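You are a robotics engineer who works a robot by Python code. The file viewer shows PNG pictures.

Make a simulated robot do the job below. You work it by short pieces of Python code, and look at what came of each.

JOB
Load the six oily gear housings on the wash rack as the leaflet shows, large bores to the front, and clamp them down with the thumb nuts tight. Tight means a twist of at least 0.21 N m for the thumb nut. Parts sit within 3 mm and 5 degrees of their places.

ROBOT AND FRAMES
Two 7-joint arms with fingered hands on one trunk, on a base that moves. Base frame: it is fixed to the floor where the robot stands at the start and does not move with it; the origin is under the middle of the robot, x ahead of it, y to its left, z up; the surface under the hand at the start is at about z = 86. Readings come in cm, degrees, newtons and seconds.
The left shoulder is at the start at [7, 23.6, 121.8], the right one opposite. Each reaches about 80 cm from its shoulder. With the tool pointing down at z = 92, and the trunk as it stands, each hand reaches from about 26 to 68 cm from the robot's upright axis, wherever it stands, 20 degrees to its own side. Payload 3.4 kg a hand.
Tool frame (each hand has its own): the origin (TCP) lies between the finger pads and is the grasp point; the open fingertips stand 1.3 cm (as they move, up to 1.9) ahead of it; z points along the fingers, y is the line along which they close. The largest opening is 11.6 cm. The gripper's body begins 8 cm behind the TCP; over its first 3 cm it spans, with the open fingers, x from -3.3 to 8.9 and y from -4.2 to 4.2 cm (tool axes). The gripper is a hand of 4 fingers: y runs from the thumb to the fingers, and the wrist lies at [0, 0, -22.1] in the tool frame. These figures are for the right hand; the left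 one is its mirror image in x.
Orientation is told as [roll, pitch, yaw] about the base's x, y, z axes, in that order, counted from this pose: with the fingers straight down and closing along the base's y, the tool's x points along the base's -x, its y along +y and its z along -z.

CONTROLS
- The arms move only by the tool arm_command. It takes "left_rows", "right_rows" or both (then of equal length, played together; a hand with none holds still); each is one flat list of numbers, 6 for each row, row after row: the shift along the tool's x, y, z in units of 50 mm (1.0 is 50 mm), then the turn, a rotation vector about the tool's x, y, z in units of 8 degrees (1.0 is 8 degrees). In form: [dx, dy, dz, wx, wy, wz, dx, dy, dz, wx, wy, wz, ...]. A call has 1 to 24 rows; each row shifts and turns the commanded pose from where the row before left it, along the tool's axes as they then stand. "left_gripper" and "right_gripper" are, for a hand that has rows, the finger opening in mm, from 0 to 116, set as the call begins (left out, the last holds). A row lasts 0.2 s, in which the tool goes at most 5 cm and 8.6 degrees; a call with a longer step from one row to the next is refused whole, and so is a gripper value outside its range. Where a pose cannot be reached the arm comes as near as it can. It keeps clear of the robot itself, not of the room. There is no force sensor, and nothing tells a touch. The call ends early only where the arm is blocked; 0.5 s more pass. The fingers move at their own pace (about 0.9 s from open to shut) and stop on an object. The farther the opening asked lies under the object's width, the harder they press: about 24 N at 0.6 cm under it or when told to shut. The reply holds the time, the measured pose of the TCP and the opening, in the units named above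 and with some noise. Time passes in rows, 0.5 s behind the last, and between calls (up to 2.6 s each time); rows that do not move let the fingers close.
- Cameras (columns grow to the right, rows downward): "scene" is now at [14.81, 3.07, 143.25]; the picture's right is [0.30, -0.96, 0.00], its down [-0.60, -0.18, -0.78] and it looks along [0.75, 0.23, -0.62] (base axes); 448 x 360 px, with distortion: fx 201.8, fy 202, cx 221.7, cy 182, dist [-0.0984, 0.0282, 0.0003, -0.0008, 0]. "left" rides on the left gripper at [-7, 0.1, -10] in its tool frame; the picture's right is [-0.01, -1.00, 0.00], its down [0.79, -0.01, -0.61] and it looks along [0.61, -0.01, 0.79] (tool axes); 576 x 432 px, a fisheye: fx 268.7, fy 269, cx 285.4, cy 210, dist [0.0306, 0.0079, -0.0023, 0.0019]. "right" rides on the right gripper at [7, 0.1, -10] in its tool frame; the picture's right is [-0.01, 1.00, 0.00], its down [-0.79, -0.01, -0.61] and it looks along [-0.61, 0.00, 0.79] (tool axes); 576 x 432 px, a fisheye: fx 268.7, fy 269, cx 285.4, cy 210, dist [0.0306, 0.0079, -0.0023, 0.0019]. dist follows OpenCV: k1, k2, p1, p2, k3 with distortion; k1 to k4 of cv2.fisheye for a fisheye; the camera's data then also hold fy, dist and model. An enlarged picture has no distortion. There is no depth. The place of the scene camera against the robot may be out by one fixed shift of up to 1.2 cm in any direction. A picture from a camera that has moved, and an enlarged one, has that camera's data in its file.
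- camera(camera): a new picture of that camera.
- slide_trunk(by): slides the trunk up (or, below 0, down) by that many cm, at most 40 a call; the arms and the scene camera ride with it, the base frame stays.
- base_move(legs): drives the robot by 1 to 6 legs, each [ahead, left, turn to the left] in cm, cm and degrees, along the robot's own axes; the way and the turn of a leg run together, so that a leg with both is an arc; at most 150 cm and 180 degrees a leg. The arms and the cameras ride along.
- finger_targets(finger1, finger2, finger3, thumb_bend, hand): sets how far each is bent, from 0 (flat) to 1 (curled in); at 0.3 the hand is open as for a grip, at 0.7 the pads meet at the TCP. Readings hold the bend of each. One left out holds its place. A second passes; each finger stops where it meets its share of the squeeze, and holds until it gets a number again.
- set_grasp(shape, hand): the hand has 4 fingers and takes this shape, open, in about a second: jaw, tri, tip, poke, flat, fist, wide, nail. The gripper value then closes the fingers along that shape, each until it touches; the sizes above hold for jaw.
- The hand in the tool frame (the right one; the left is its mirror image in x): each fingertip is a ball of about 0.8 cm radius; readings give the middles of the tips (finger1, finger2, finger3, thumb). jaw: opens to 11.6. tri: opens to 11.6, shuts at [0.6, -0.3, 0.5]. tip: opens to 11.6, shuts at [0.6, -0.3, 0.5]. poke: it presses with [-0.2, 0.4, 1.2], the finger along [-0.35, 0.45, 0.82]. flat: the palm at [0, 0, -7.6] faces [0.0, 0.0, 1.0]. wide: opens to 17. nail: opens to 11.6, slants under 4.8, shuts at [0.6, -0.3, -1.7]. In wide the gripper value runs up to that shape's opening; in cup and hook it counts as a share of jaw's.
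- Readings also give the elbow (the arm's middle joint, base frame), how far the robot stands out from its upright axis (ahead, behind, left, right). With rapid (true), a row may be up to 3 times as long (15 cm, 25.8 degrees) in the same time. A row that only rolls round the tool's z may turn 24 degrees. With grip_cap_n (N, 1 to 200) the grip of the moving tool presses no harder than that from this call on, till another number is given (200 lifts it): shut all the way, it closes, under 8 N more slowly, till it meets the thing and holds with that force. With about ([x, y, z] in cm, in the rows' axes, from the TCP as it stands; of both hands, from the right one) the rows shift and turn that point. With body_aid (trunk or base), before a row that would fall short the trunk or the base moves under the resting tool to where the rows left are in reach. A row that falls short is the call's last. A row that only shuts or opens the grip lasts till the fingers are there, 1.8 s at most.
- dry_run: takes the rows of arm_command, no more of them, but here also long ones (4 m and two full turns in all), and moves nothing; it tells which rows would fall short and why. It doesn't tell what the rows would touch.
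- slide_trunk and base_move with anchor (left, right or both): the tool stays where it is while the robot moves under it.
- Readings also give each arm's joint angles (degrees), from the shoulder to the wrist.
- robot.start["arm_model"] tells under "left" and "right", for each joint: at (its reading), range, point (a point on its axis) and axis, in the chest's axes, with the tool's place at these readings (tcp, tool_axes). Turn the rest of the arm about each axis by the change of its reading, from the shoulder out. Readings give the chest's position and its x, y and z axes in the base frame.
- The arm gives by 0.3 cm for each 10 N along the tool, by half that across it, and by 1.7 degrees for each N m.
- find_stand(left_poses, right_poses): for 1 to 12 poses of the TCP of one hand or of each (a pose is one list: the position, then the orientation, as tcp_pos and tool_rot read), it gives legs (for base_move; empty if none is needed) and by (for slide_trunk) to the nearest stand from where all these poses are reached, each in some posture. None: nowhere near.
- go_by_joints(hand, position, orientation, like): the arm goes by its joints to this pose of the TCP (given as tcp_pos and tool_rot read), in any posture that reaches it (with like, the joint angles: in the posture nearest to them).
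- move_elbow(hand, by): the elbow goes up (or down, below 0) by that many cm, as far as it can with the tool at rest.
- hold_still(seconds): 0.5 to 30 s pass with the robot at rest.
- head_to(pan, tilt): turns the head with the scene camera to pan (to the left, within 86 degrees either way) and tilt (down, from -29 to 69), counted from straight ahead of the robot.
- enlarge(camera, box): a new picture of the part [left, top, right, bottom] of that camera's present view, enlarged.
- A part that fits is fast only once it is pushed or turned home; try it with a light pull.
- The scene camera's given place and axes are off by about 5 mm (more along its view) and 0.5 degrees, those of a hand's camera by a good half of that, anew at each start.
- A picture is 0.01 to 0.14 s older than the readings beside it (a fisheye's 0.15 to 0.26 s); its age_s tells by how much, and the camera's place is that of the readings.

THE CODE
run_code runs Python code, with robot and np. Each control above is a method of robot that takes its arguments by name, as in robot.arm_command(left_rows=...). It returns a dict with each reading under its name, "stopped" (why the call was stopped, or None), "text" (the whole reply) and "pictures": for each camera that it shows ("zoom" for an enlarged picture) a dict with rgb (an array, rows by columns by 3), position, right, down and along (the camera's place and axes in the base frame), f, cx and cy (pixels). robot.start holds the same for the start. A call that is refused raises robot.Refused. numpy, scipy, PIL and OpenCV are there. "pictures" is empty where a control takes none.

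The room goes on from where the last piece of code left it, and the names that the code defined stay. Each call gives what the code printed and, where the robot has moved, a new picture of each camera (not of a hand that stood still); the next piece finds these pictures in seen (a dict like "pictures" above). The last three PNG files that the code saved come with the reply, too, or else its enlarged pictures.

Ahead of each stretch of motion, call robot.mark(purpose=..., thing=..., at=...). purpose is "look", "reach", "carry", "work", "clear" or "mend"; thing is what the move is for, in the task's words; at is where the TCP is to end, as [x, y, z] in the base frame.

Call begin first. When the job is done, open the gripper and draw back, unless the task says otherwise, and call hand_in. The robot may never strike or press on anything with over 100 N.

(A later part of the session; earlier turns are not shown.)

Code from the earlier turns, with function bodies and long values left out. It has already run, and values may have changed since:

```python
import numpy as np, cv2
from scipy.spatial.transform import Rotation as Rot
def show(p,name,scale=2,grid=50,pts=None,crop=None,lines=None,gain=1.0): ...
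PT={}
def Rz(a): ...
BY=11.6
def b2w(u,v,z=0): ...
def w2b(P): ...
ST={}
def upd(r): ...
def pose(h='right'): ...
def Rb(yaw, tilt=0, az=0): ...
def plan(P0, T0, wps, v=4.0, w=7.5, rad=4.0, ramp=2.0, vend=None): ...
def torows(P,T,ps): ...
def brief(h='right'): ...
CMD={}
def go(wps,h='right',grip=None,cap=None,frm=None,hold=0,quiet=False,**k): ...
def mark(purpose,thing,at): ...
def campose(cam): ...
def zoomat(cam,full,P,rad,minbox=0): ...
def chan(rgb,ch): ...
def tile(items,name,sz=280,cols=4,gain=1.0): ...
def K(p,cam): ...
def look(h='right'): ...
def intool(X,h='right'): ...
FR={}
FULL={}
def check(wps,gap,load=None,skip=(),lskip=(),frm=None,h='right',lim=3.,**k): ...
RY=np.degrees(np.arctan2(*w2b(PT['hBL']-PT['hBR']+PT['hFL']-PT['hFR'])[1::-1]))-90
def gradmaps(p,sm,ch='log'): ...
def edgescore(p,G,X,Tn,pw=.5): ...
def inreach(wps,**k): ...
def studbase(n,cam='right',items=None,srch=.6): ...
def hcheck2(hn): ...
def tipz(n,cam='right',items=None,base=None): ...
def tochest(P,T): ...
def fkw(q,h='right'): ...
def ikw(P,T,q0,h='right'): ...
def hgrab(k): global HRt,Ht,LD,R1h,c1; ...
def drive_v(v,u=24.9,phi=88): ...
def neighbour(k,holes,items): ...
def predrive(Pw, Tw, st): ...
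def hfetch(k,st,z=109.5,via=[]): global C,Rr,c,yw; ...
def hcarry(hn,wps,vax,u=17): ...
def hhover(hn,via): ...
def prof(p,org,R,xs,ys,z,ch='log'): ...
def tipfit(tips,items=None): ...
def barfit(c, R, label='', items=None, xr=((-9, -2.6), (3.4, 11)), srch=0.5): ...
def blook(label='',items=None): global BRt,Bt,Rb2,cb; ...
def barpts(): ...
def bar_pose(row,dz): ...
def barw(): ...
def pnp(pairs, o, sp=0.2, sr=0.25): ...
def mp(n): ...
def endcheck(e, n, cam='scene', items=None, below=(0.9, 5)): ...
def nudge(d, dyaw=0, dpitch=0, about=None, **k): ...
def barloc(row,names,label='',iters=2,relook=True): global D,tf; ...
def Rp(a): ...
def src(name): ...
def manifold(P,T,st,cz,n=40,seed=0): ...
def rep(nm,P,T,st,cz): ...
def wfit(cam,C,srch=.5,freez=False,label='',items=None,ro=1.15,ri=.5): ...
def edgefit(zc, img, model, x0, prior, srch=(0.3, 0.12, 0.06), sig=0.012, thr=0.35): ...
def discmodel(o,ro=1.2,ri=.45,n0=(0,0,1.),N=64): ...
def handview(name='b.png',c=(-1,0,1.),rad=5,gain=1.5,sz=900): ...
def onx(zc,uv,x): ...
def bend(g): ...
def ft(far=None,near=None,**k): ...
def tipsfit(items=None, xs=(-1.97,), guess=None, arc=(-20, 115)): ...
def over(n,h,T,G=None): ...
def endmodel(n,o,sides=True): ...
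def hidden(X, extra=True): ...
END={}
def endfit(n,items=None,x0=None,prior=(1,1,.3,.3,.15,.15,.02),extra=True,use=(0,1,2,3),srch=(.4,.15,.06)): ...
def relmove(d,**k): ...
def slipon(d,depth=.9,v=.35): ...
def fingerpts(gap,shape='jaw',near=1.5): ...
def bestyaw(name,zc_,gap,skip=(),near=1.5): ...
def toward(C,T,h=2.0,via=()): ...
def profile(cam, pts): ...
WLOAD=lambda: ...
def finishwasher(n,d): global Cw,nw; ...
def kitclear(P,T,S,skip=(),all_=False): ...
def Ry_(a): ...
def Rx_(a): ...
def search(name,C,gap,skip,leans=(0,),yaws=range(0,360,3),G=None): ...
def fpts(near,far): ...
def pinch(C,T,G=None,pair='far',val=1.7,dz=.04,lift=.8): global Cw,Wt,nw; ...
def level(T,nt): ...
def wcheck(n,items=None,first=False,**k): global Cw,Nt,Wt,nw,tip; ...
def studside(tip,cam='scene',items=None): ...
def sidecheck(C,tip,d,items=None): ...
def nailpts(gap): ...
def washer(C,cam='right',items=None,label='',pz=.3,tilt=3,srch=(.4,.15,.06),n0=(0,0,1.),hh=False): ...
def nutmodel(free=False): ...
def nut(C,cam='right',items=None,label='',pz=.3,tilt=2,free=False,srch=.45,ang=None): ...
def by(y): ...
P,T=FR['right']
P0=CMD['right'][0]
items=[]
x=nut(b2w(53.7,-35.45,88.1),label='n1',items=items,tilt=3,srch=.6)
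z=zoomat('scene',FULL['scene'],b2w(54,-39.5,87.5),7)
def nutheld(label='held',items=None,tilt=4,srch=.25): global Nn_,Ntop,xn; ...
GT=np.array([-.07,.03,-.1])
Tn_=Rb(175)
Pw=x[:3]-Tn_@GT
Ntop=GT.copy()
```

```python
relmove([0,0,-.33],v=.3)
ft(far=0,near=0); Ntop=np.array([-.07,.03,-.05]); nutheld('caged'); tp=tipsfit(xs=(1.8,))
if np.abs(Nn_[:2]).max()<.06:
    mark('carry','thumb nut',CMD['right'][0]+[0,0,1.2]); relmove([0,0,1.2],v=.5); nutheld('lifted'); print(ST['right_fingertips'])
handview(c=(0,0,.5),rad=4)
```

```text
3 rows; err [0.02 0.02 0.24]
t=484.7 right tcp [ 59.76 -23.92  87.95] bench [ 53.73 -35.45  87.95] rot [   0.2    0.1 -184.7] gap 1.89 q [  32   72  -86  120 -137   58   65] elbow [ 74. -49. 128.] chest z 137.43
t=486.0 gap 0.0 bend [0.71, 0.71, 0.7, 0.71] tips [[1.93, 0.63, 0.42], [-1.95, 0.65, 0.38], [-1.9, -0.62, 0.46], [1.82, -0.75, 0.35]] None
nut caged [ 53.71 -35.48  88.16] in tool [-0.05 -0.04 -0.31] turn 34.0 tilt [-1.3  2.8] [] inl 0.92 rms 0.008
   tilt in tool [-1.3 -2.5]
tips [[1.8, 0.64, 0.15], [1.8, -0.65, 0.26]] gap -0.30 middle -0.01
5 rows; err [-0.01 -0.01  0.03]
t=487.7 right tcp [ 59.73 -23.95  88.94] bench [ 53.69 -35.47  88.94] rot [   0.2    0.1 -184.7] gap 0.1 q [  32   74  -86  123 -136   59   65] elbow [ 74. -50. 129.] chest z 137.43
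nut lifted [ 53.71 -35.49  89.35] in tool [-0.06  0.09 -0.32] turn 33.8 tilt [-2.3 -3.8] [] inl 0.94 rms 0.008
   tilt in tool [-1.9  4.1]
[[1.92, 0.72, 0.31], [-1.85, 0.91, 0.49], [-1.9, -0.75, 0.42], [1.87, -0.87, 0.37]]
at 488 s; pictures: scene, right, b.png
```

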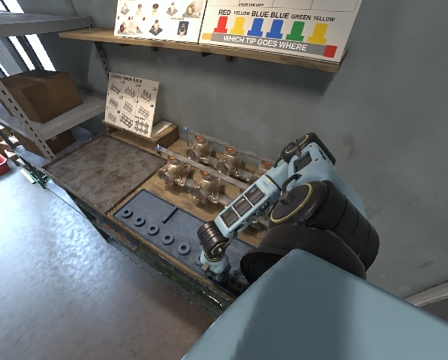

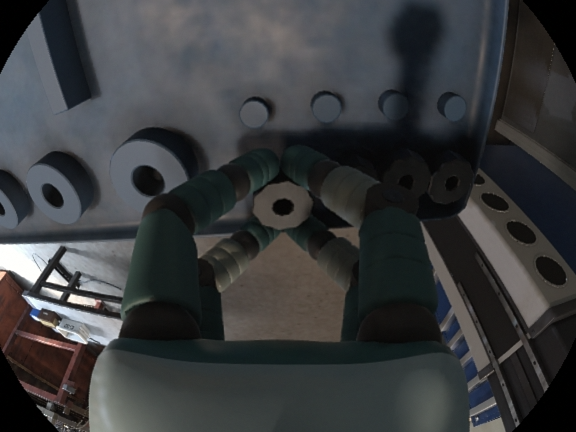

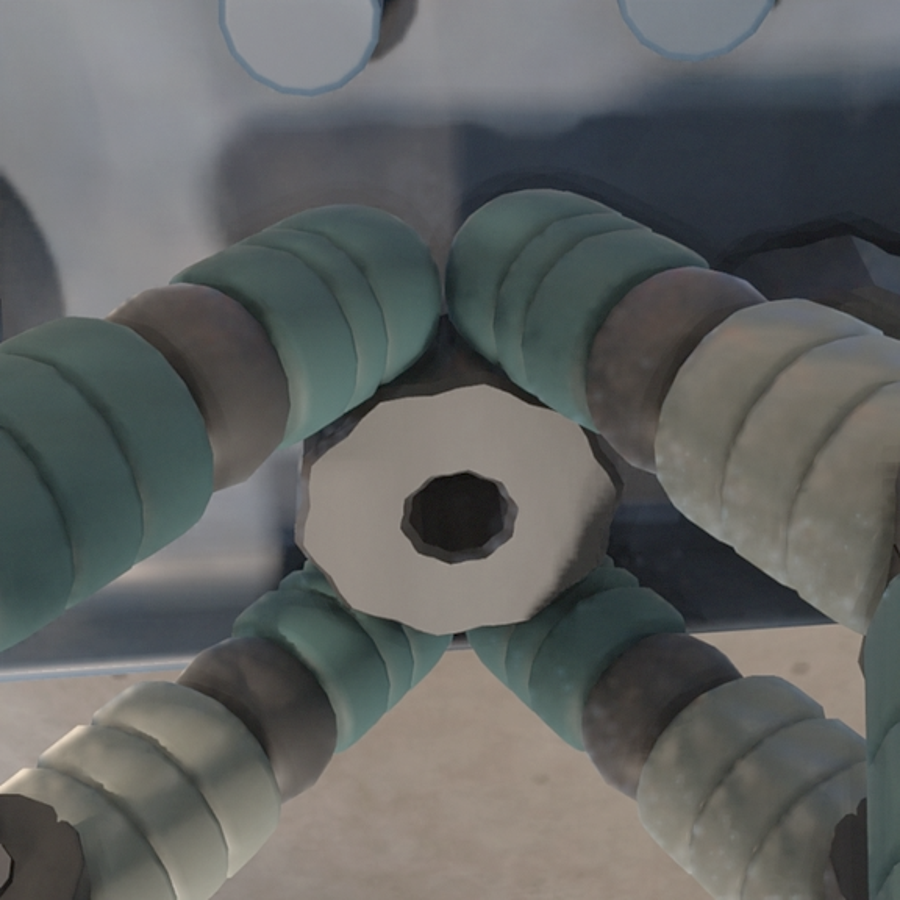

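```python
NH=1.8
def nutpose(n,h,yaw,xy=None):
    # hand pose that puts the nut upright with its bottom h above the stud's tip
    T=level(Rb(yaw),-Nn_ if Nn_[2]>0 else Nn_) if False else level(Rb(yaw),Nn_); top=(PT['t'+n] if xy is None else xy)+[0,0,h+NH]
    return top-T@Ntop,T
print(Nn_)
Ps,Ts=nutpose('FR',3.6,312); P0=CMD['right'][0]; print(w2b(Ps),w2b(Ts[:,2]))
wps=[(P0+b2w(.5,0,3),None,2),(b2w(65,-38,101),Rb(225)),(b2w(74,-41,110.3),Rb(275)),(Ps,Ts,3)]
NLOAD=lambda:np.array([Ntop+[r*np.cos(a),r*np.sin(a),z_] for a in np.arange(0,6.3,.5) for r,z_ in ((1.5,1.3),(.8,1.8))])
check(wps,0,load=NLOAD(),skip=('kit',))
if inreach(wps):
    mark('carry','thumb nut',Ps)
    go(wps,frm=CMD['right']); items=[]; nutheld(items=items); handview(c=(0,0,4),rad=6,gain=1.2); print(ST['right_fingertips'],ST['stands out'])
```

```text
[-0.03  0.07 -1.  ]
[ 81.   -42.35 110.1 ] [ 0.07  0.02 -1.  ]
clearance: {}
dry 22 rows: every row is in reach
22 rows; err [0.14 0.01 0.2 ]
t=492.6 right tcp [ 88.   -25.18 110.3 ] bench [ 81.14 -42.36 110.3 ] rot [  4.   -2.1 -48.1] gap 0.51 q [  48  132  -81  122  -82   54 -143] elbow [ 70. -67. 149.] chest z 137.63
nut held [ 80.98 -42.29 110.68] in tool [ 0.09  0.08 -0.44] turn 24.2 tilt [0.6 0.6] [] inl 0.80 rms 0.009
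   tilt in tool [-2.  5.]
[[1.84, 0.91, 0.51], [-1.89, 0.78, 0.38], [-1.9, -0.75, 0.42], [1.72, -1.06, 0.41]] [56.6, 26.3, 53.3, 61.0]
at 493 s; pictures: scene, right, b.png
```

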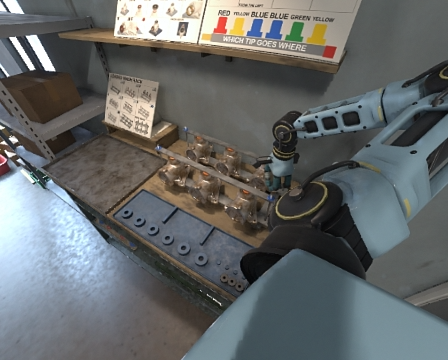

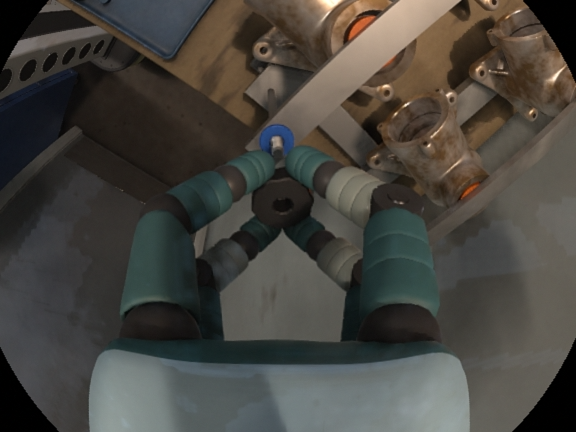

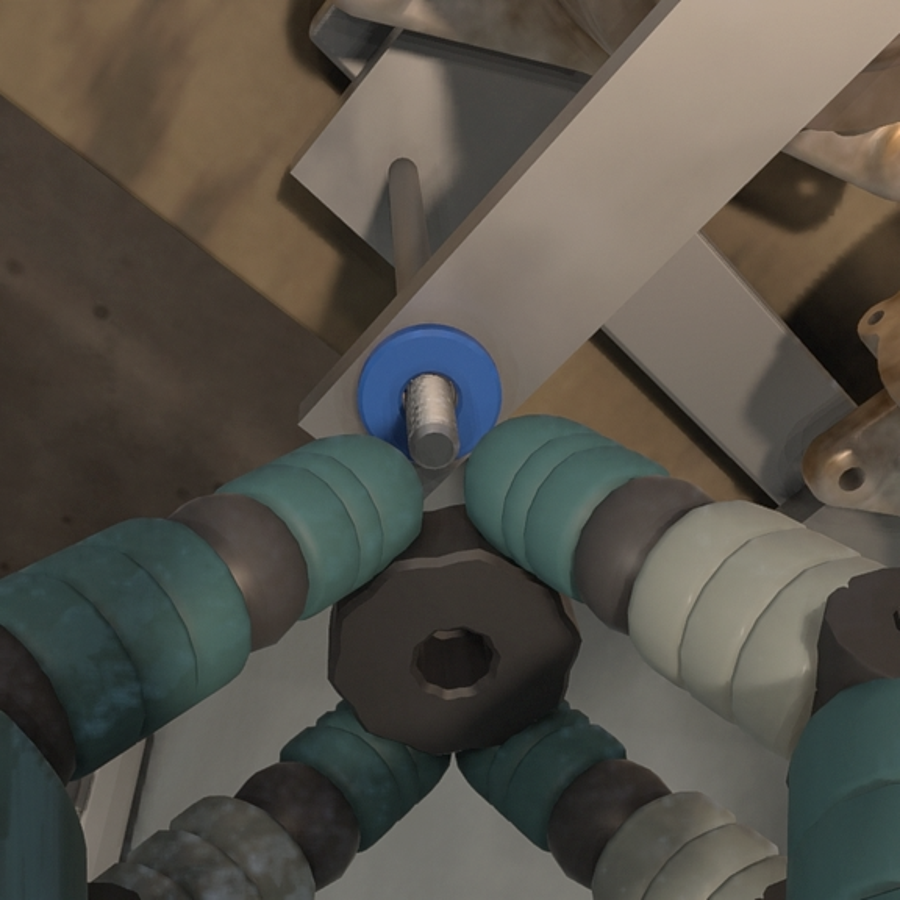

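```python
def nutS(): return [[*(Ntop+[r*np.cos(a),r*np.sin(a),dz]),.55] for r in (0,1.1) for a in np.arange(0,6.28,.4) for dz in (.3,.9)]
def studfit(n,items=None,first=True):
    x0=END[n].copy(); ex=np.array(nutS())
    # hide the washer from the bar's edge points
    if first: t=endfit(n,items,x0=x0,prior=(1,1,.3,.3,.06,.06,.02),extra=ex,use=(0,2,3))
    else: t=endfit(n,items,x0=x0,prior=(1,1,.2,.15,.005,.005,.005),extra=ex,use=(0,3))
    return t
def nutoff(tip):
    P,T=FR['right']; bot=P+T@(Ntop-Nn_*NH); d=bot-tip; print('nut bottom minus tip (bench)',w2b(d),'(tool)',T.T@d); return d
items=[]; nutheld(items=items); tip=studfit('FR',items); Cw,nw=washer(tip-[0,0,1.88],label='seated',tilt=.3,items=items); print('tip over washer',w2b(tip-Cw)); d=nutoff(tip)
tile(items,'a.png',sz=500,gain=1.8)
FULL['scene']=campose('scene'); z=zoomat('scene',FULL['scene'],tip+[0,0,2.5],5.5); show(z,'b.png',2,gain=1.6)
```

```text
nut held [ 80.96 -42.26 110.72] in tool [ 0.12  0.07 -0.48] turn 24.4 tilt [0.6 0.1] [] inl 0.81 rms 0.010
   tilt in tool [-2.4  4.7]
FR hole [ 81.17 -42.49 103.13] yaw 0.41 stud off [-0.02  0.1 ] h 2.03 tip [ 81.15 -42.39 105.16] in tool [ 0.1  -0.27  5.08] inl 0.81 rms 0.010
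washer seated [ 81.13 -42.36 103.34] in tool [ 0.2  -0.39  6.89] tilt [0.  0.1] inliers 0.66 rms 0.006
tip over washer [ 0.02 -0.03  1.82]
nut bottom minus tip (bench) [-0.22  0.13  3.76] (tool) [ 0.1   0.2  -3.76]
at 493 s; pictures: a.png, b.png
```

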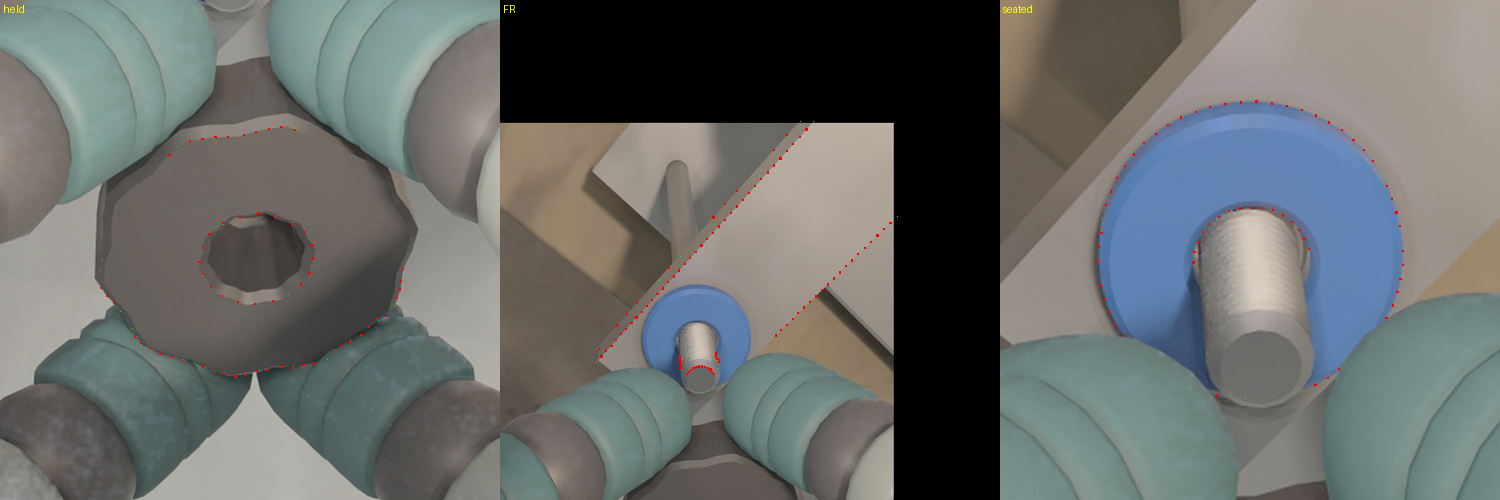

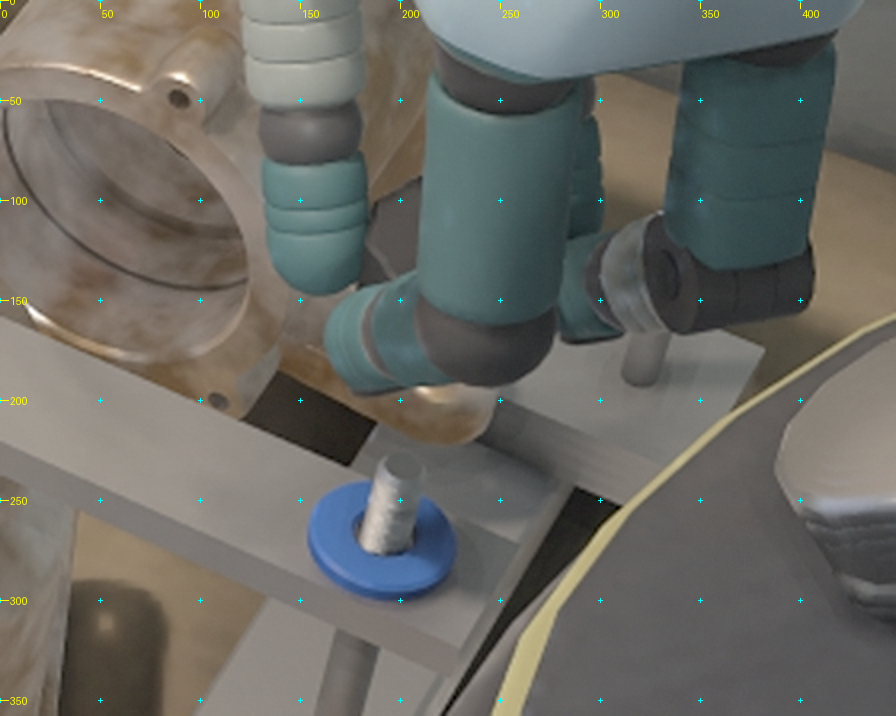

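```python
def nutheld(label='held',items=None,tilt=4,srch=.25,caged=True):
    global xn,Ntop,Nn_
    look(); P,T=FR['right']; xn=nut(P+T@Ntop,label=label,items=items,tilt=tilt,srch=srch); t=intool(xn[:3]); n=np.r_[np.radians(xn[4:6]),1]; Nn_=T.T@n/np.linalg.norm(n)
    if caged:
        # the depth from its size is weak; the four tips fix its place along the tool's x
        f=np.array(ST['right_fingertips']); yn=(f[0,1]-f[3,1])/2; yf=(f[1,1]-f[2,1])/2; xc=(1.8**2-1.97**2+yn**2-yf**2)/7.54+Nn_[0]*.75
        o=intool(K(FULL['right'],'right')['position']); xw=.75*xc+.25*t[0]; t=o+(t-o)*(xw-o[0])/(t[0]-o[0])
    Ntop=t; print('   top in tool',Ntop,'tilt in tool',np.degrees(Nn_[:2]).round(1)); return xn
nutheld(); d=nutoff(tip)
mark('carry','thumb nut',CMD['right'][0]-d+[0,0,.35])
relmove(-d+[0,0,.35],v=1.3)
items=[]; nutheld(items=items); tip=studfit('FR',items,first=False); d=nutoff(tip); tile(items,'a.png',sz=600,gain=1.6)
FULL['scene']=campose('scene'); z=zoomat('scene',FULL['scene'],tip+[0,0,.5],4.5); show(z,'b.png',1.6,gain=1.6)
```

```text
nut held [ 80.89 -42.21 110.83] in tool [ 0.21  0.07 -0.6 ] turn 24.8 tilt [ 1.2 -0.5] [] inl 0.79 rms 0.011
   top in tool [-0.01  0.07 -0.31] tilt in tool [-3.3  4.7]
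nut bottom minus tip (bench) [-0.14  0.05  3.6 ] (tool) [-0.    0.19 -3.59]
5 rows; err [-0.14  0.03  0.32]
t=494.1 right tcp [ 87.87 -25.18 107.18] bench [ 81.01 -42.33 107.18] rot [  4.1  -2.1 -48.3] gap 0.5 q [  46  128  -85  120  -86   49 -141] elbow [ 72. -66. 148.] chest z 137.63
nut held [ 81.06 -42.18 107.53] in tool [ 0.11  0.08 -0.44] turn 24.5 tilt [0.6 0.7] [] inl 0.80 rms 0.009
   top in tool [-0.02  0.07 -0.27] tilt in tool [-1.9  5.1]
FR hole [ 80.99 -42.86 103.08] yaw 0.04 stud off [-0.02  0.1 ] h 2.03 tip [ 80.98 -42.77 105.11] in tool [-0.18 -0.55  1.95] inl 0.73 rms 0.004
nut bottom minus tip (bench) [0.16 0.47 0.46] (tool) [ 0.23  0.47 -0.43]
at 494 s; pictures: scene, right, a.png, b.png
```

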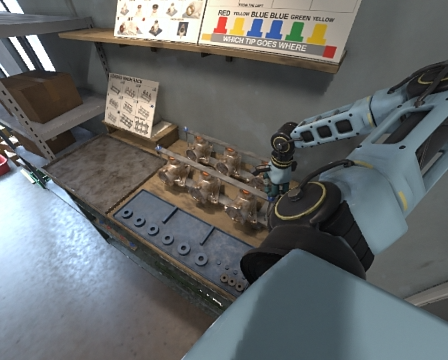

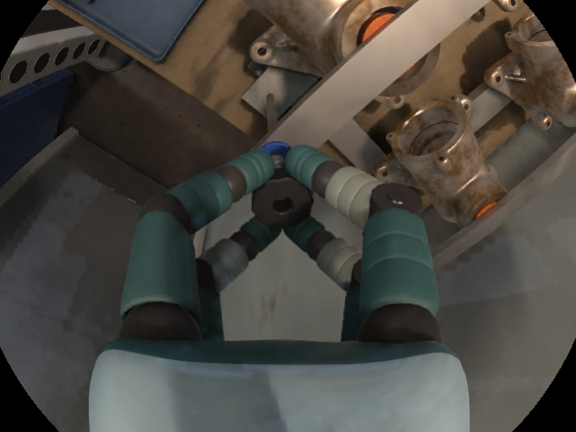

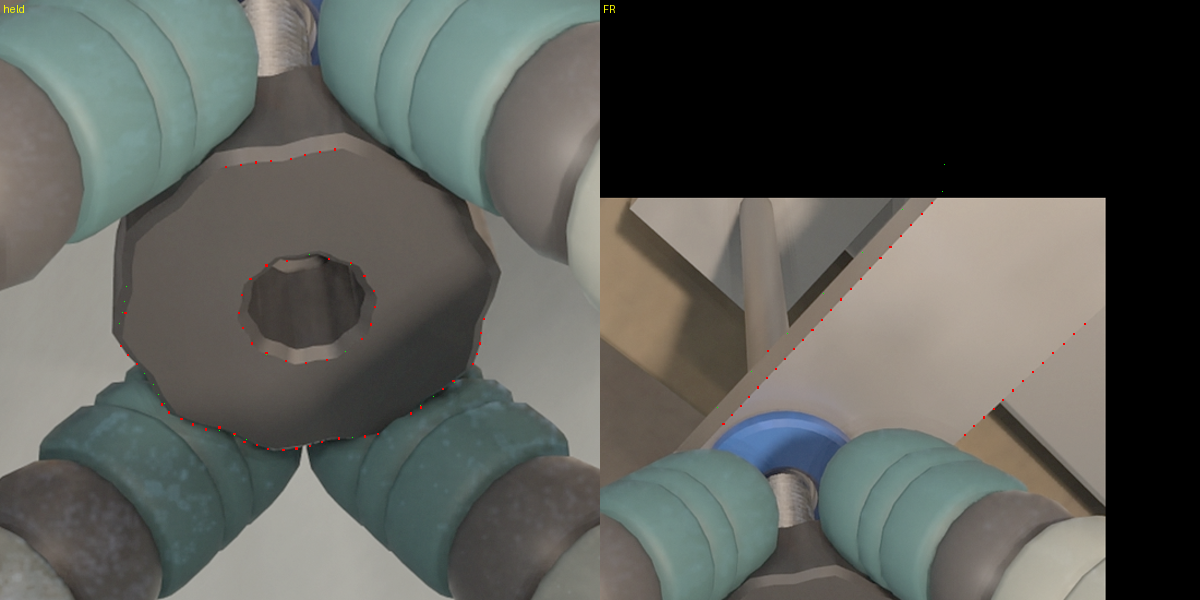

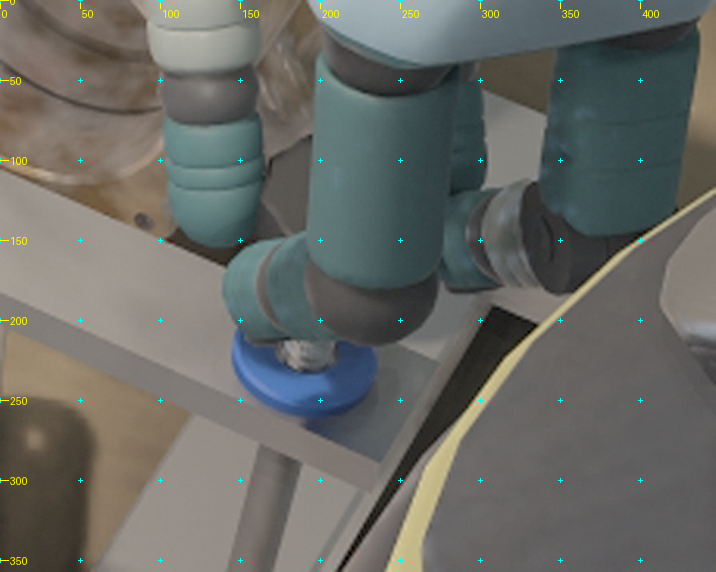

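```python
WOFF={'FR':b2w(-.02,.03,0)}
def lowfit(n,items=None,tip0=None,srch=.4):
    # stud's tip from the bar's edges, the seated washer's rim and the stud's shaft under the bar
    e=END0[n]; tip0=PT['t'+n] if tip0 is None else tip0; sg=1 if n[1]=='L' else -1
    z=zoomat('right',FULL['right'],tip0-[0,0,3.2],4.6); zc=K(z,'right'); o=np.array(zc['position']); img=chan(z['rgb'],'log')
    def m0(x):
        S=x[:3]-[0,0,e[6]]; H=S-[e[4],e[5],0]; R=Rz(BY+RY+x[3]); ax=R[:,1]*sg; ay=R[:,0]; X=[];A=[];B=[]; tag=[]
        def line(a,b,out,N,tg):
            t=np.linspace(0,1,N)[:,None]; X.append(a+(b-a)*t); A.append(np.tile(out,(N,1))); B.append(np.tile((b-a)/np.linalg.norm(b-a),(N,1))); tag.extend([tg]*N)
        for s_ in (1,-1): line(H+ay*1.3*s_+ax*1.85,H+ay*1.3*s_-ax*6,ay*s_,40,0)
        line(H+ax*2-ay*1.15,H+ax*2+ay*1.15,ax,14,0)
        e1=H-o; e1[2]=0; e1/=np.linalg.norm(e1); e2=np.cross([0,0,1],e1); a=np.radians(np.linspace(95,265,50)); D_=np.cos(a)[:,None]*e1+np.sin(a)[:,None]*e2
        X.append(S+WOFF[n]+[0,0,.05]+1.2*D_); A.append(D_); B.append(np.cross([0,0,1],D_)); tag.extend([1]*50)
        for s_ in (1,-1): line(S+e2*.4*s_-[0,0,4],S+e2*.4*s_-[0,0,10],e2*s_,20,2)
        m0.tag=np.array(tag); m0.H=(H,ax,ay); X=np.vstack(X); return X,(np.vstack(A),np.vstack(B)),np.zeros(len(X))
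    def vis(x):
        X=m0(x)[0]; H,ax,ay=m0.H; k=~hidden(X,np.array(nutS()))
        for dz in (0,.7):
            Y=o+(X-o)*((H[2]-dz-o[2])/(X[:,2]-o[2]))[:,None]-H; k&=~((m0.tag==2)&(np.abs(Y@ay)<1.45)&(Y@ax<2.15))
        Y=o+(X-o)*((H[2]+.25-o[2])/(X[:,2]-o[2]))[:,None]-H; k&=~((m0.tag==0)&(np.hypot(Y[:,0],Y[:,1])<1.4)); return k
    x0=np.r_[tip0,e[3]]; keep=vis(x0); X,Nn,_=m0(x0); Gm=gradmaps(zc,2.5); g=np.arange(-srch,srch+.01,.05)
    sc=np.array([[edgescore(zc,Gm,X[keep]+[a,b,0],Nn[1][keep]).mean() for b in g] for a in g]); i,j=np.unravel_index(sc.argmax(),sc.shape); x0[:2]+=[g[i],g[j]]; keep=vis(x0)
    def m(x): X,(A,B),p=m0(x); return X[keep],(A[keep],B[keep]),p[keep]
    x,gq=edgefit(zc,img,m,x0,np.array([1,1,.2,.2]),srch=(.14,.08,.04),thr=.12)
    if items is not None: items.append((z,gq,n))
    print(n,'tip',w2b(x[:3]),'in tool',intool(x[:3]),'yaw %.2f inl %.2f rms %.3f'%(x[3],gq['n'],gq['rms']),np.bincount(m0.tag[keep])); return x[:3]
END0={k:v.copy() for k,v in END.items()}
items=[]; tip=lowfit('FR',items); d=nutoff(tip); tile(items,'a.png',sz=800,gain=1.5)
```

```text
FR tip [ 81.01 -42.29 105.09] in tool [ 0.15 -0.21  1.98] yaw 0.13 inl 0.87 rms 0.007 [47 22 28]
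nut bottom minus tip (bench) [ 0.13 -0.    0.48] (tool) [-0.1   0.13 -0.46]
at 494 s; pictures: a.png
```

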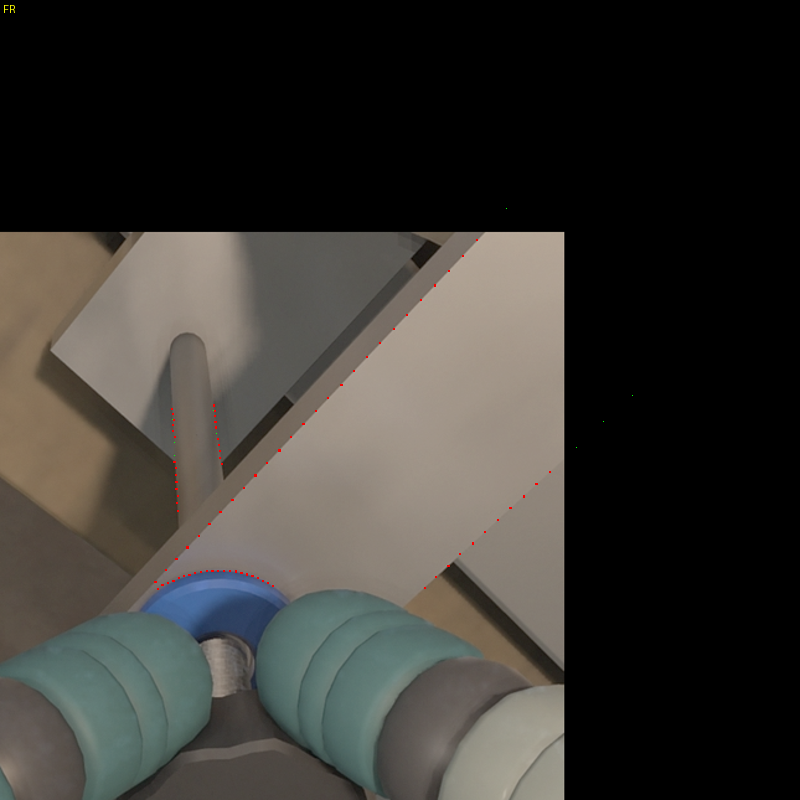

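```python
def lowerto(d,depth,v=.3):
    P,T=CMD['right']; dxy=np.r_[-d[:2],0]
    w=[(P+dxy+[0,0,-.1],T,.15),(P+dxy+[0,0,-d[2]-depth],T,v)] if np.hypot(*d[:2])>.03 else [(P+[0,0,-d[2]-depth],T,v)]
    return go(w,frm=CMD['right'],rad=0,ramp=1)
def nstate(n,pic=True):
    global tip,d
    items=[]; nutheld(items=items); tip=lowfit(n,items); d=nutoff(tip); print('   fingers',ST['right_fingertips'])
    if pic: tile(items,'a.png',sz=550,gain=1.6)
    return d
mark('work','thumb nut',CMD['right'][0]-d-[0,0,.4])
lowerto(d,.4); nstate('FR')
```

```text
5 rows; err [-0.01  0.06  0.13]
t=495.4 right tcp [ 87.87 -25.17 106.11] bench [ 81.01 -42.32 106.11] rot [  4.1  -2.1 -48.1] gap 0.5 q [  46  127  -86  119  -87   48 -140] elbow [ 72. -65. 148.] chest z 137.63
nut held [ 80.98 -42.33 106.58] in tool [ 0.11  0.05 -0.5 ] turn 24.1 tilt [ 0.2 -1.6] [] inl 0.80 rms 0.011
   top in tool [-0.03  0.05 -0.3 ] tilt in tool [-3.4  3.2]
FR tip [ 81.14 -42.43 104.96] in tool [-0.01 -0.01  1.13] yaw 0.08 inl 0.77 rms 0.005 [44  8 31]
nut bottom minus tip (bench) [-0.06  0.04 -0.37] (tool) [ 0.08 -0.04  0.36]
   fingers [[1.84, 0.91, 0.51], [-1.89, 0.78, 0.38], [-1.9, -0.75, 0.42], [1.72, -1.06, 0.41]]
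at 495 s; pictures: scene, right, a.png
```

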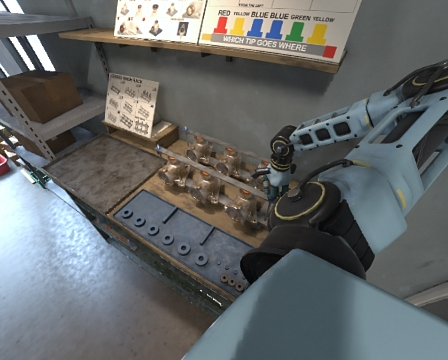

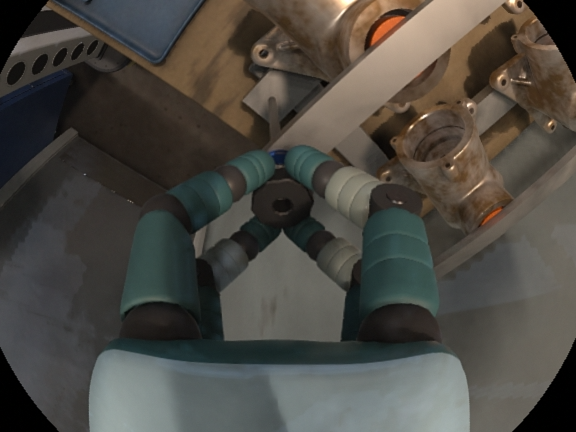

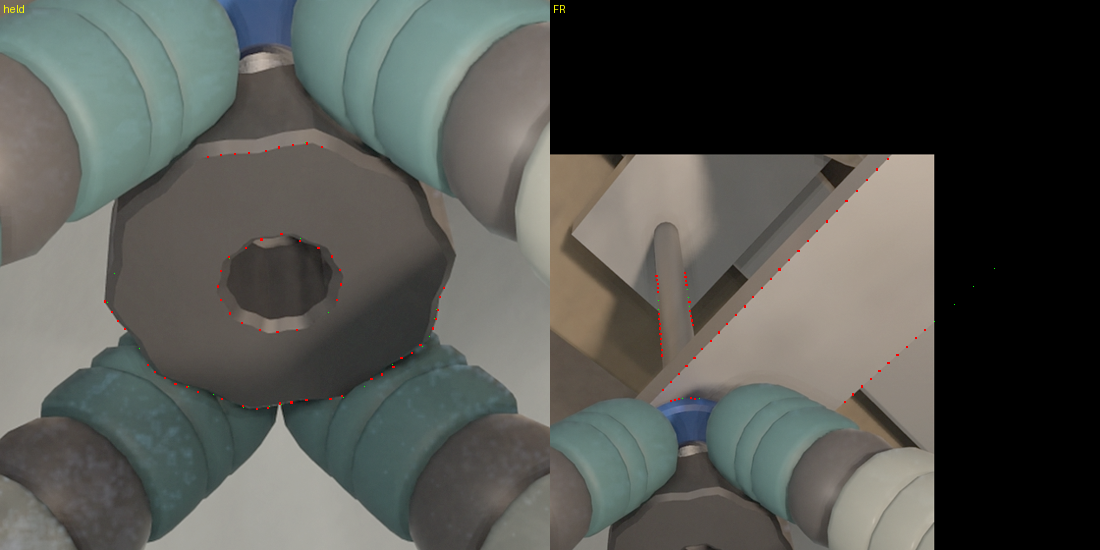

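```python
relmove([0,0,-.35],v=.2); nstate('FR')
```

```text
4 rows; err [0.06 0.03 0.26]
t=496.4 right tcp [ 87.94 -25.2  105.89] bench [ 81.08 -42.37 105.89] rot [  4.1  -2.1 -48.1] gap 0.5 q [  45  126  -86  119  -87   47 -140] elbow [ 72. -65. 148.] chest z 137.63
nut held [ 81.08 -42.31 106.31] in tool [ 0.11  0.05 -0.49] turn 24.5 tilt [ 0.7 -1.8] [] inl 0.83 rms 0.009
   top in tool [-0.04  0.05 -0.29] tilt in tool [-3.8  3.4]
FR tip [ 81.2  -42.43 104.98] in tool [-0.01 -0.03  0.84] yaw 0.12 inl 0.74 rms 0.006 [42  6 32]
nut bottom minus tip (bench) [-0.03  0.07 -0.66] (tool) [ 0.1  -0.03  0.66]
   fingers [[1.84, 0.91, 0.51], [-1.89, 0.78, 0.38], [-1.9, -0.75, 0.42], [1.72, -1.06, 0.41]]
at 496 s; pictures: scene, a.png
```

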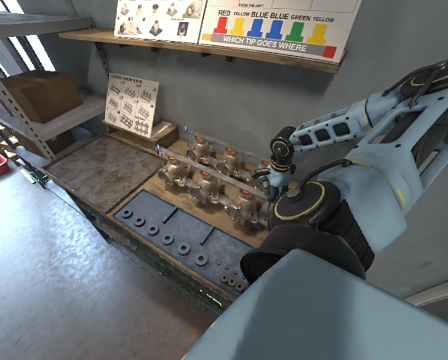

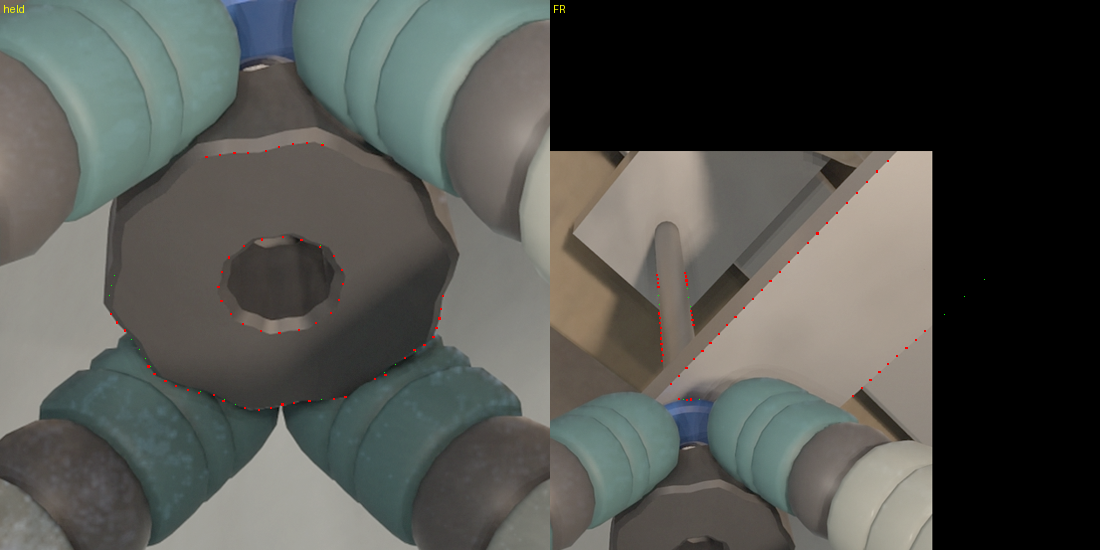

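```python
import inspect
d=nstate('FR'); handview('b.png',c=(0,0,1.),rad=5)
print(ST['right_fingertips'],ST['right_bend'],ST['right_finger_gap']); print(w2b(CMD['right'][0]),w2b(FR['right'][0]))
print([k for k in ST.keys()])
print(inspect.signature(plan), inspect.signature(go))
import dis
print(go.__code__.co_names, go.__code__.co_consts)
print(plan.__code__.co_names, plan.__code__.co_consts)
```

```text
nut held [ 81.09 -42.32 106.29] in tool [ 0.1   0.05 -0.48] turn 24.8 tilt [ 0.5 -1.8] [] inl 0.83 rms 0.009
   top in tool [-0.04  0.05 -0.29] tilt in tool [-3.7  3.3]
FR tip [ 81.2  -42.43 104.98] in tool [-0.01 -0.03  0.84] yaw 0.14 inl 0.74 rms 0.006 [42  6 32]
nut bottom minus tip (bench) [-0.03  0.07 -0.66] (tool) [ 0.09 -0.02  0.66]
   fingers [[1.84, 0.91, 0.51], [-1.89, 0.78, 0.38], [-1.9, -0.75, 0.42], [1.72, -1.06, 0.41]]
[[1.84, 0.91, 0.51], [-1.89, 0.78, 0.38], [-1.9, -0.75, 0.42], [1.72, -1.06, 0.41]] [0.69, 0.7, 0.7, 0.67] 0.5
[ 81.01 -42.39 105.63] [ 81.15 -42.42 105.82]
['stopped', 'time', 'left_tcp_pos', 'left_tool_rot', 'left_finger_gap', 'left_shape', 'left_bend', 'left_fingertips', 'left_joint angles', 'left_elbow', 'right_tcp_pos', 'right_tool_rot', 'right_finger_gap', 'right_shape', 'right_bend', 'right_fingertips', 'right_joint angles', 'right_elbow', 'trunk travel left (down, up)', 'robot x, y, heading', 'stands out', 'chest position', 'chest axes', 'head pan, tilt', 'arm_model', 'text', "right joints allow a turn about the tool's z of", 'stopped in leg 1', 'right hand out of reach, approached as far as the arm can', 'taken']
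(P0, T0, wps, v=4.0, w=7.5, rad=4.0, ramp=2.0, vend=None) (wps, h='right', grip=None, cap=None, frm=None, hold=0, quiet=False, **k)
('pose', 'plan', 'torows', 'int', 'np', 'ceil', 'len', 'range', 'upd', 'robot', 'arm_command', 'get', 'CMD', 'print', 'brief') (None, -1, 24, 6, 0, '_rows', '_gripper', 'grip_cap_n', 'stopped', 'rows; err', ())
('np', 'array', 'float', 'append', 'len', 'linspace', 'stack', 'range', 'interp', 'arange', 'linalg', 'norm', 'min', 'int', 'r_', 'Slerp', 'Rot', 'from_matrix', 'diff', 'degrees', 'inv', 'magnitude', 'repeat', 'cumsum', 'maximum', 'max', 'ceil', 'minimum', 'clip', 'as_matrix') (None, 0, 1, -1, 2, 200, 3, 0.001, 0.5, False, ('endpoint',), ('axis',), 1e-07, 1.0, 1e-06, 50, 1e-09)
at 496 s; pictures: a.png, b.png
```

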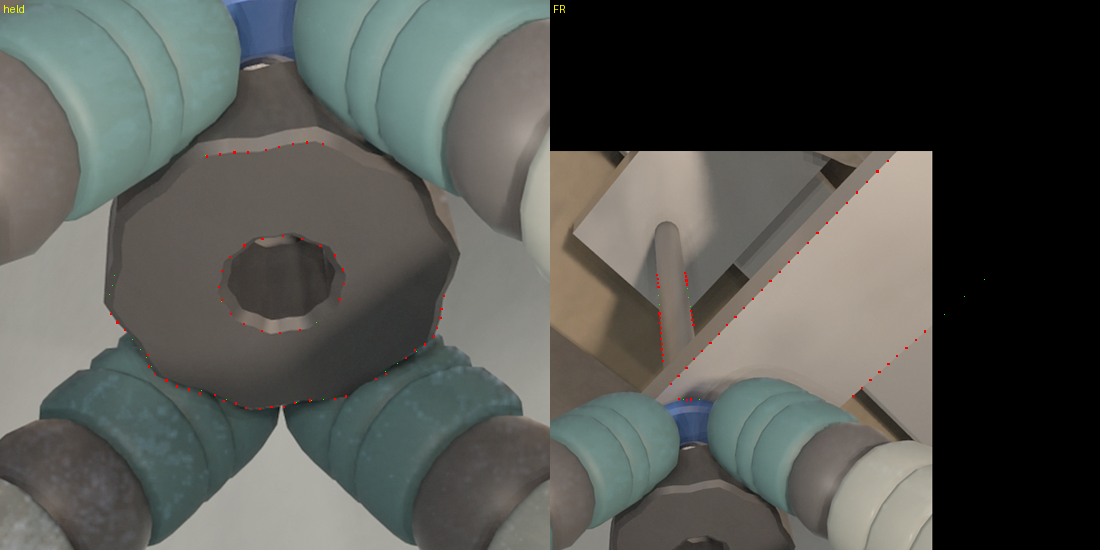

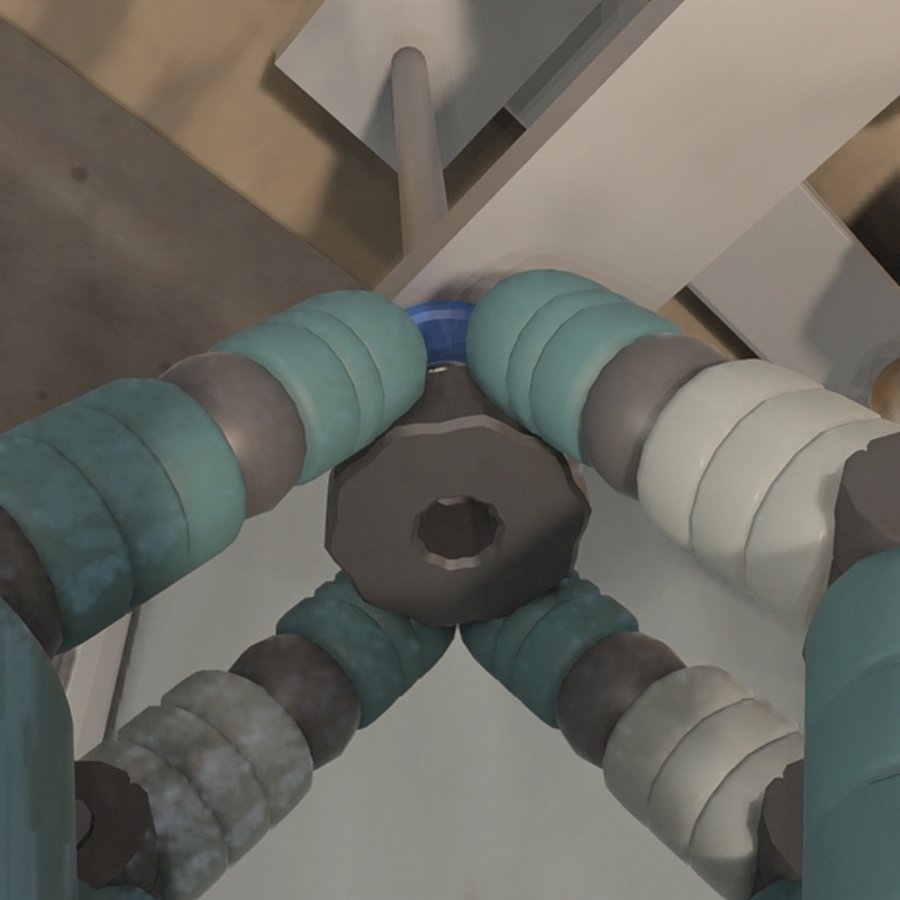

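```python
mark('carry','thumb nut',CMD['right'][0]-[0,0,.35])
relmove([0,0,-.35],v=.3)
d=nstate('FR'); print(w2b(CMD['right'][0]),w2b(FR['right'][0]))
```

```text
3 rows; err [ 0.08 -0.03  0.36]
t=497.6 right tcp [ 87.96 -25.26 105.64] bench [ 81.08 -42.43 105.64] rot [  4.2  -2.2 -48.2] gap 0.44 q [  45  126  -87  119  -88   46 -140] elbow [ 72. -65. 148.] chest z 137.63
nut held [ 80.92 -42.09 106.15] in tool [ 0.2   0.1  -0.59] turn 24.3 tilt [ 1.6 -2.7] [] inl 0.83 rms 0.011
   top in tool [-0.04  0.1  -0.27] tilt in tool [-5.2  3.5]
FR tip [ 81.15 -42.32 105.11] in tool [-0.08  0.04  0.46] yaw 0.09 inl 0.79 rms 0.007 [41  1 33]
nut bottom minus tip (bench) [-0.1   0.14 -1.07] (tool) [ 0.21 -0.06  1.06]
   fingers [[1.9, 0.82, 0.5], [-1.9, 0.86, 0.58], [-1.91, -0.7, 0.48], [1.72, -1.06, 0.41]]
[ 81.01 -42.39 105.28] [ 81.03 -42.29 105.56]
at 498 s; pictures: scene, right, a.png
```

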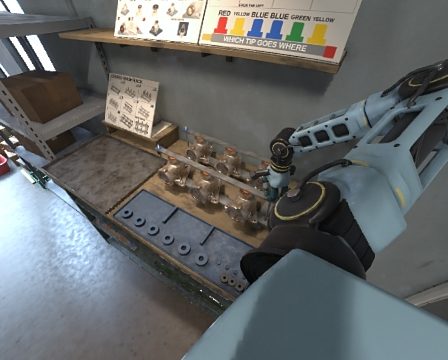

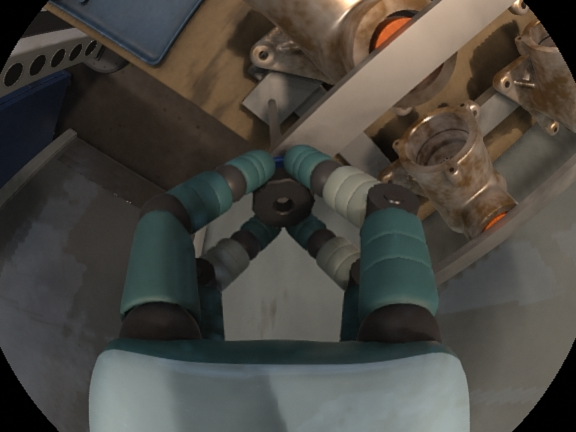

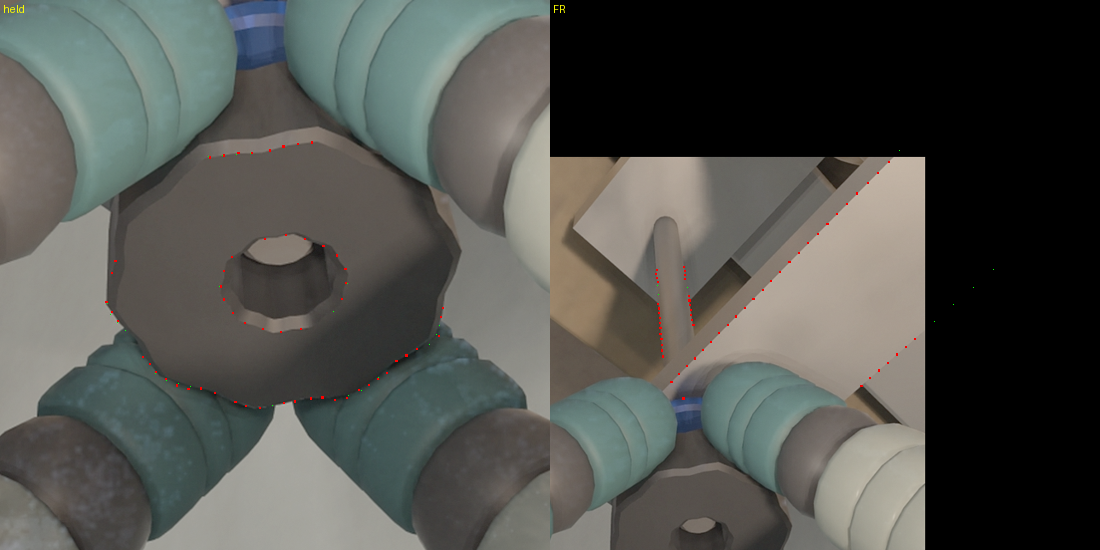

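```python
mark('carry','thumb nut',CMD['right'][0]-[0,0,.3])
relmove([0,0,-.3],v=.3)
d=nstate('FR'); print(w2b(CMD['right'][0]),w2b(FR['right'][0]))
```

```text
2 rows; err [-0.08 -0.03  0.44]
t=498.3 right tcp [ 87.8  -25.26 105.42] bench [ 80.93 -42.4  105.42] rot [  4.3  -2.1 -48.2] gap 0.36 q [  45  126  -87  119  -88   46 -140] elbow [ 72. -65. 147.] chest z 137.64
nut held [ 80.86 -42.19 106.07] in tool [ 0.13  0.07 -0.55] turn 25.3 tilt [ 1.2 -2. ] [] inl 0.84 rms 0.009
   top in tool [-0.05  0.06 -0.31] tilt in tool [-4.5  3.8]
FR tip [ 81.04 -42.36 105.13] in tool [-0.08  0.01  0.4 ] yaw 0.14 inl 0.78 rms 0.005 [40  1 33]
nut bottom minus tip (bench) [-0.08  0.1  -1.09] (tool) [ 0.17 -0.07  1.08]
   fingers [[1.9, 0.82, 0.5], [-1.9, 0.86, 0.58], [-1.91, -0.7, 0.48], [1.72, -1.06, 0.41]]
[ 81.01 -42.39 104.98] [ 80.94 -42.32 105.52]
at 498 s; pictures: scene, a.png
```

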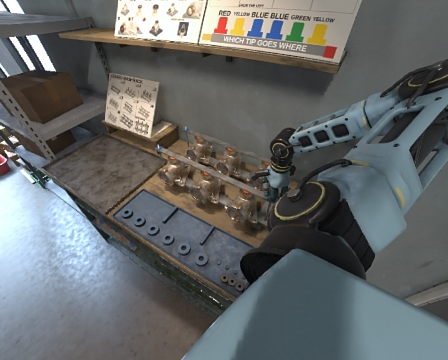

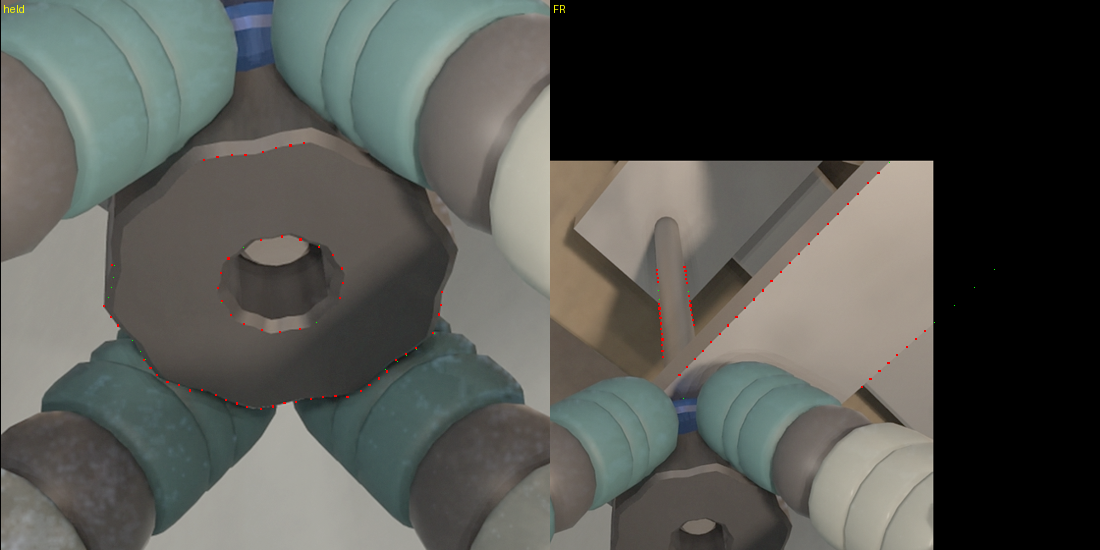

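```python
def play(ps,**k):
    P,T=CMD['right']; r=upd(robot.arm_command(right_rows=torows(P,T,ps),**k)); CMD['right']=ps[-1]
    Pm,Tm=pose(); print(len(ps),'rows; err',w2b(Pm-ps[-1][0]),'rot err',np.degrees(Rot.from_matrix(ps[-1][1].T@Tm).as_rotvec()).round(2),r.get('stopped')); brief(); return r
P,T=CMD['right']; C=P+T@np.array([-.08,.02,0.])
N=24; ps=[]
for i in range(1,N+1):
    a=-np.interp(i,[0,1,2,N],[0,4,11,195]); R=Rz(a); ps.append((C+R@(P-C)+[0,0,.12*min(i/2,1)-.06*i/N],R@T))
print(type(plan(P,T,[(P+[0,0,1],T)])[0]), np.array(torows(P,T,ps)).reshape(-1,6)[[0,1,2,-1]])
print(robot.dry_run(right_rows=torows(P,T,ps))['text'].split('\n')[0])
print(Rz(90))
```

```text
<class 'tuple'> [[-0.    0.   -0.01  0.02 -0.04  0.5 ]
 [-0.    0.   -0.01  0.03 -0.06  0.87]
 [ 0.    0.    0.    0.03 -0.07  1.04]
 [ 0.    0.    0.    0.03 -0.07  1.04]]
every row is in reach
[[ 0. -1.  0.]
 [ 1.  0.  0.]
 [ 0.  0.  1.]]
at 498 s; pictures: scene
```

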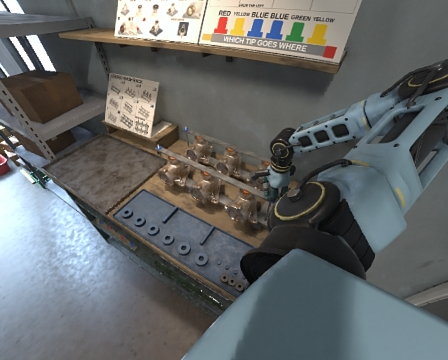

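```python
mark('work','thumb nut',ps[-1][0])
play(ps)
items=[]; nutheld(items=items); tile(items,'a.png',sz=550,gain=1.6); handview('b.png',c=(0,0,1.),rad=5); print(ST['right_fingertips'])
```

```text
24 rows; err [-0.19  0.12  0.32] rot err [-0.09 -0.17  0.32] None
t=503.7 right tcp [ 87.81 -25.24 105.36] bench [ 80.94 -42.38 105.36] rot [  4.2  -2.  116.6] gap 0.45 q [ 37 123 -82 110 -67  48  40] elbow [ 73. -63. 148.] chest z 137.65
nut held [ 81.03 -42.2  105.75] in tool [-0.13  0.06 -0.33] turn 19.8 tilt [0.4 0.2] [] inl 0.96 rms 0.006
   top in tool [-0.09  0.06 -0.4 ] tilt in tool [-1.9  3.7]
[[1.9, 0.82, 0.5], [-1.89, 0.83, 0.64], [-1.92, -0.71, 0.5], [1.72, -1.06, 0.41]]
at 504 s; pictures: scene, right, a.png, b.png
```

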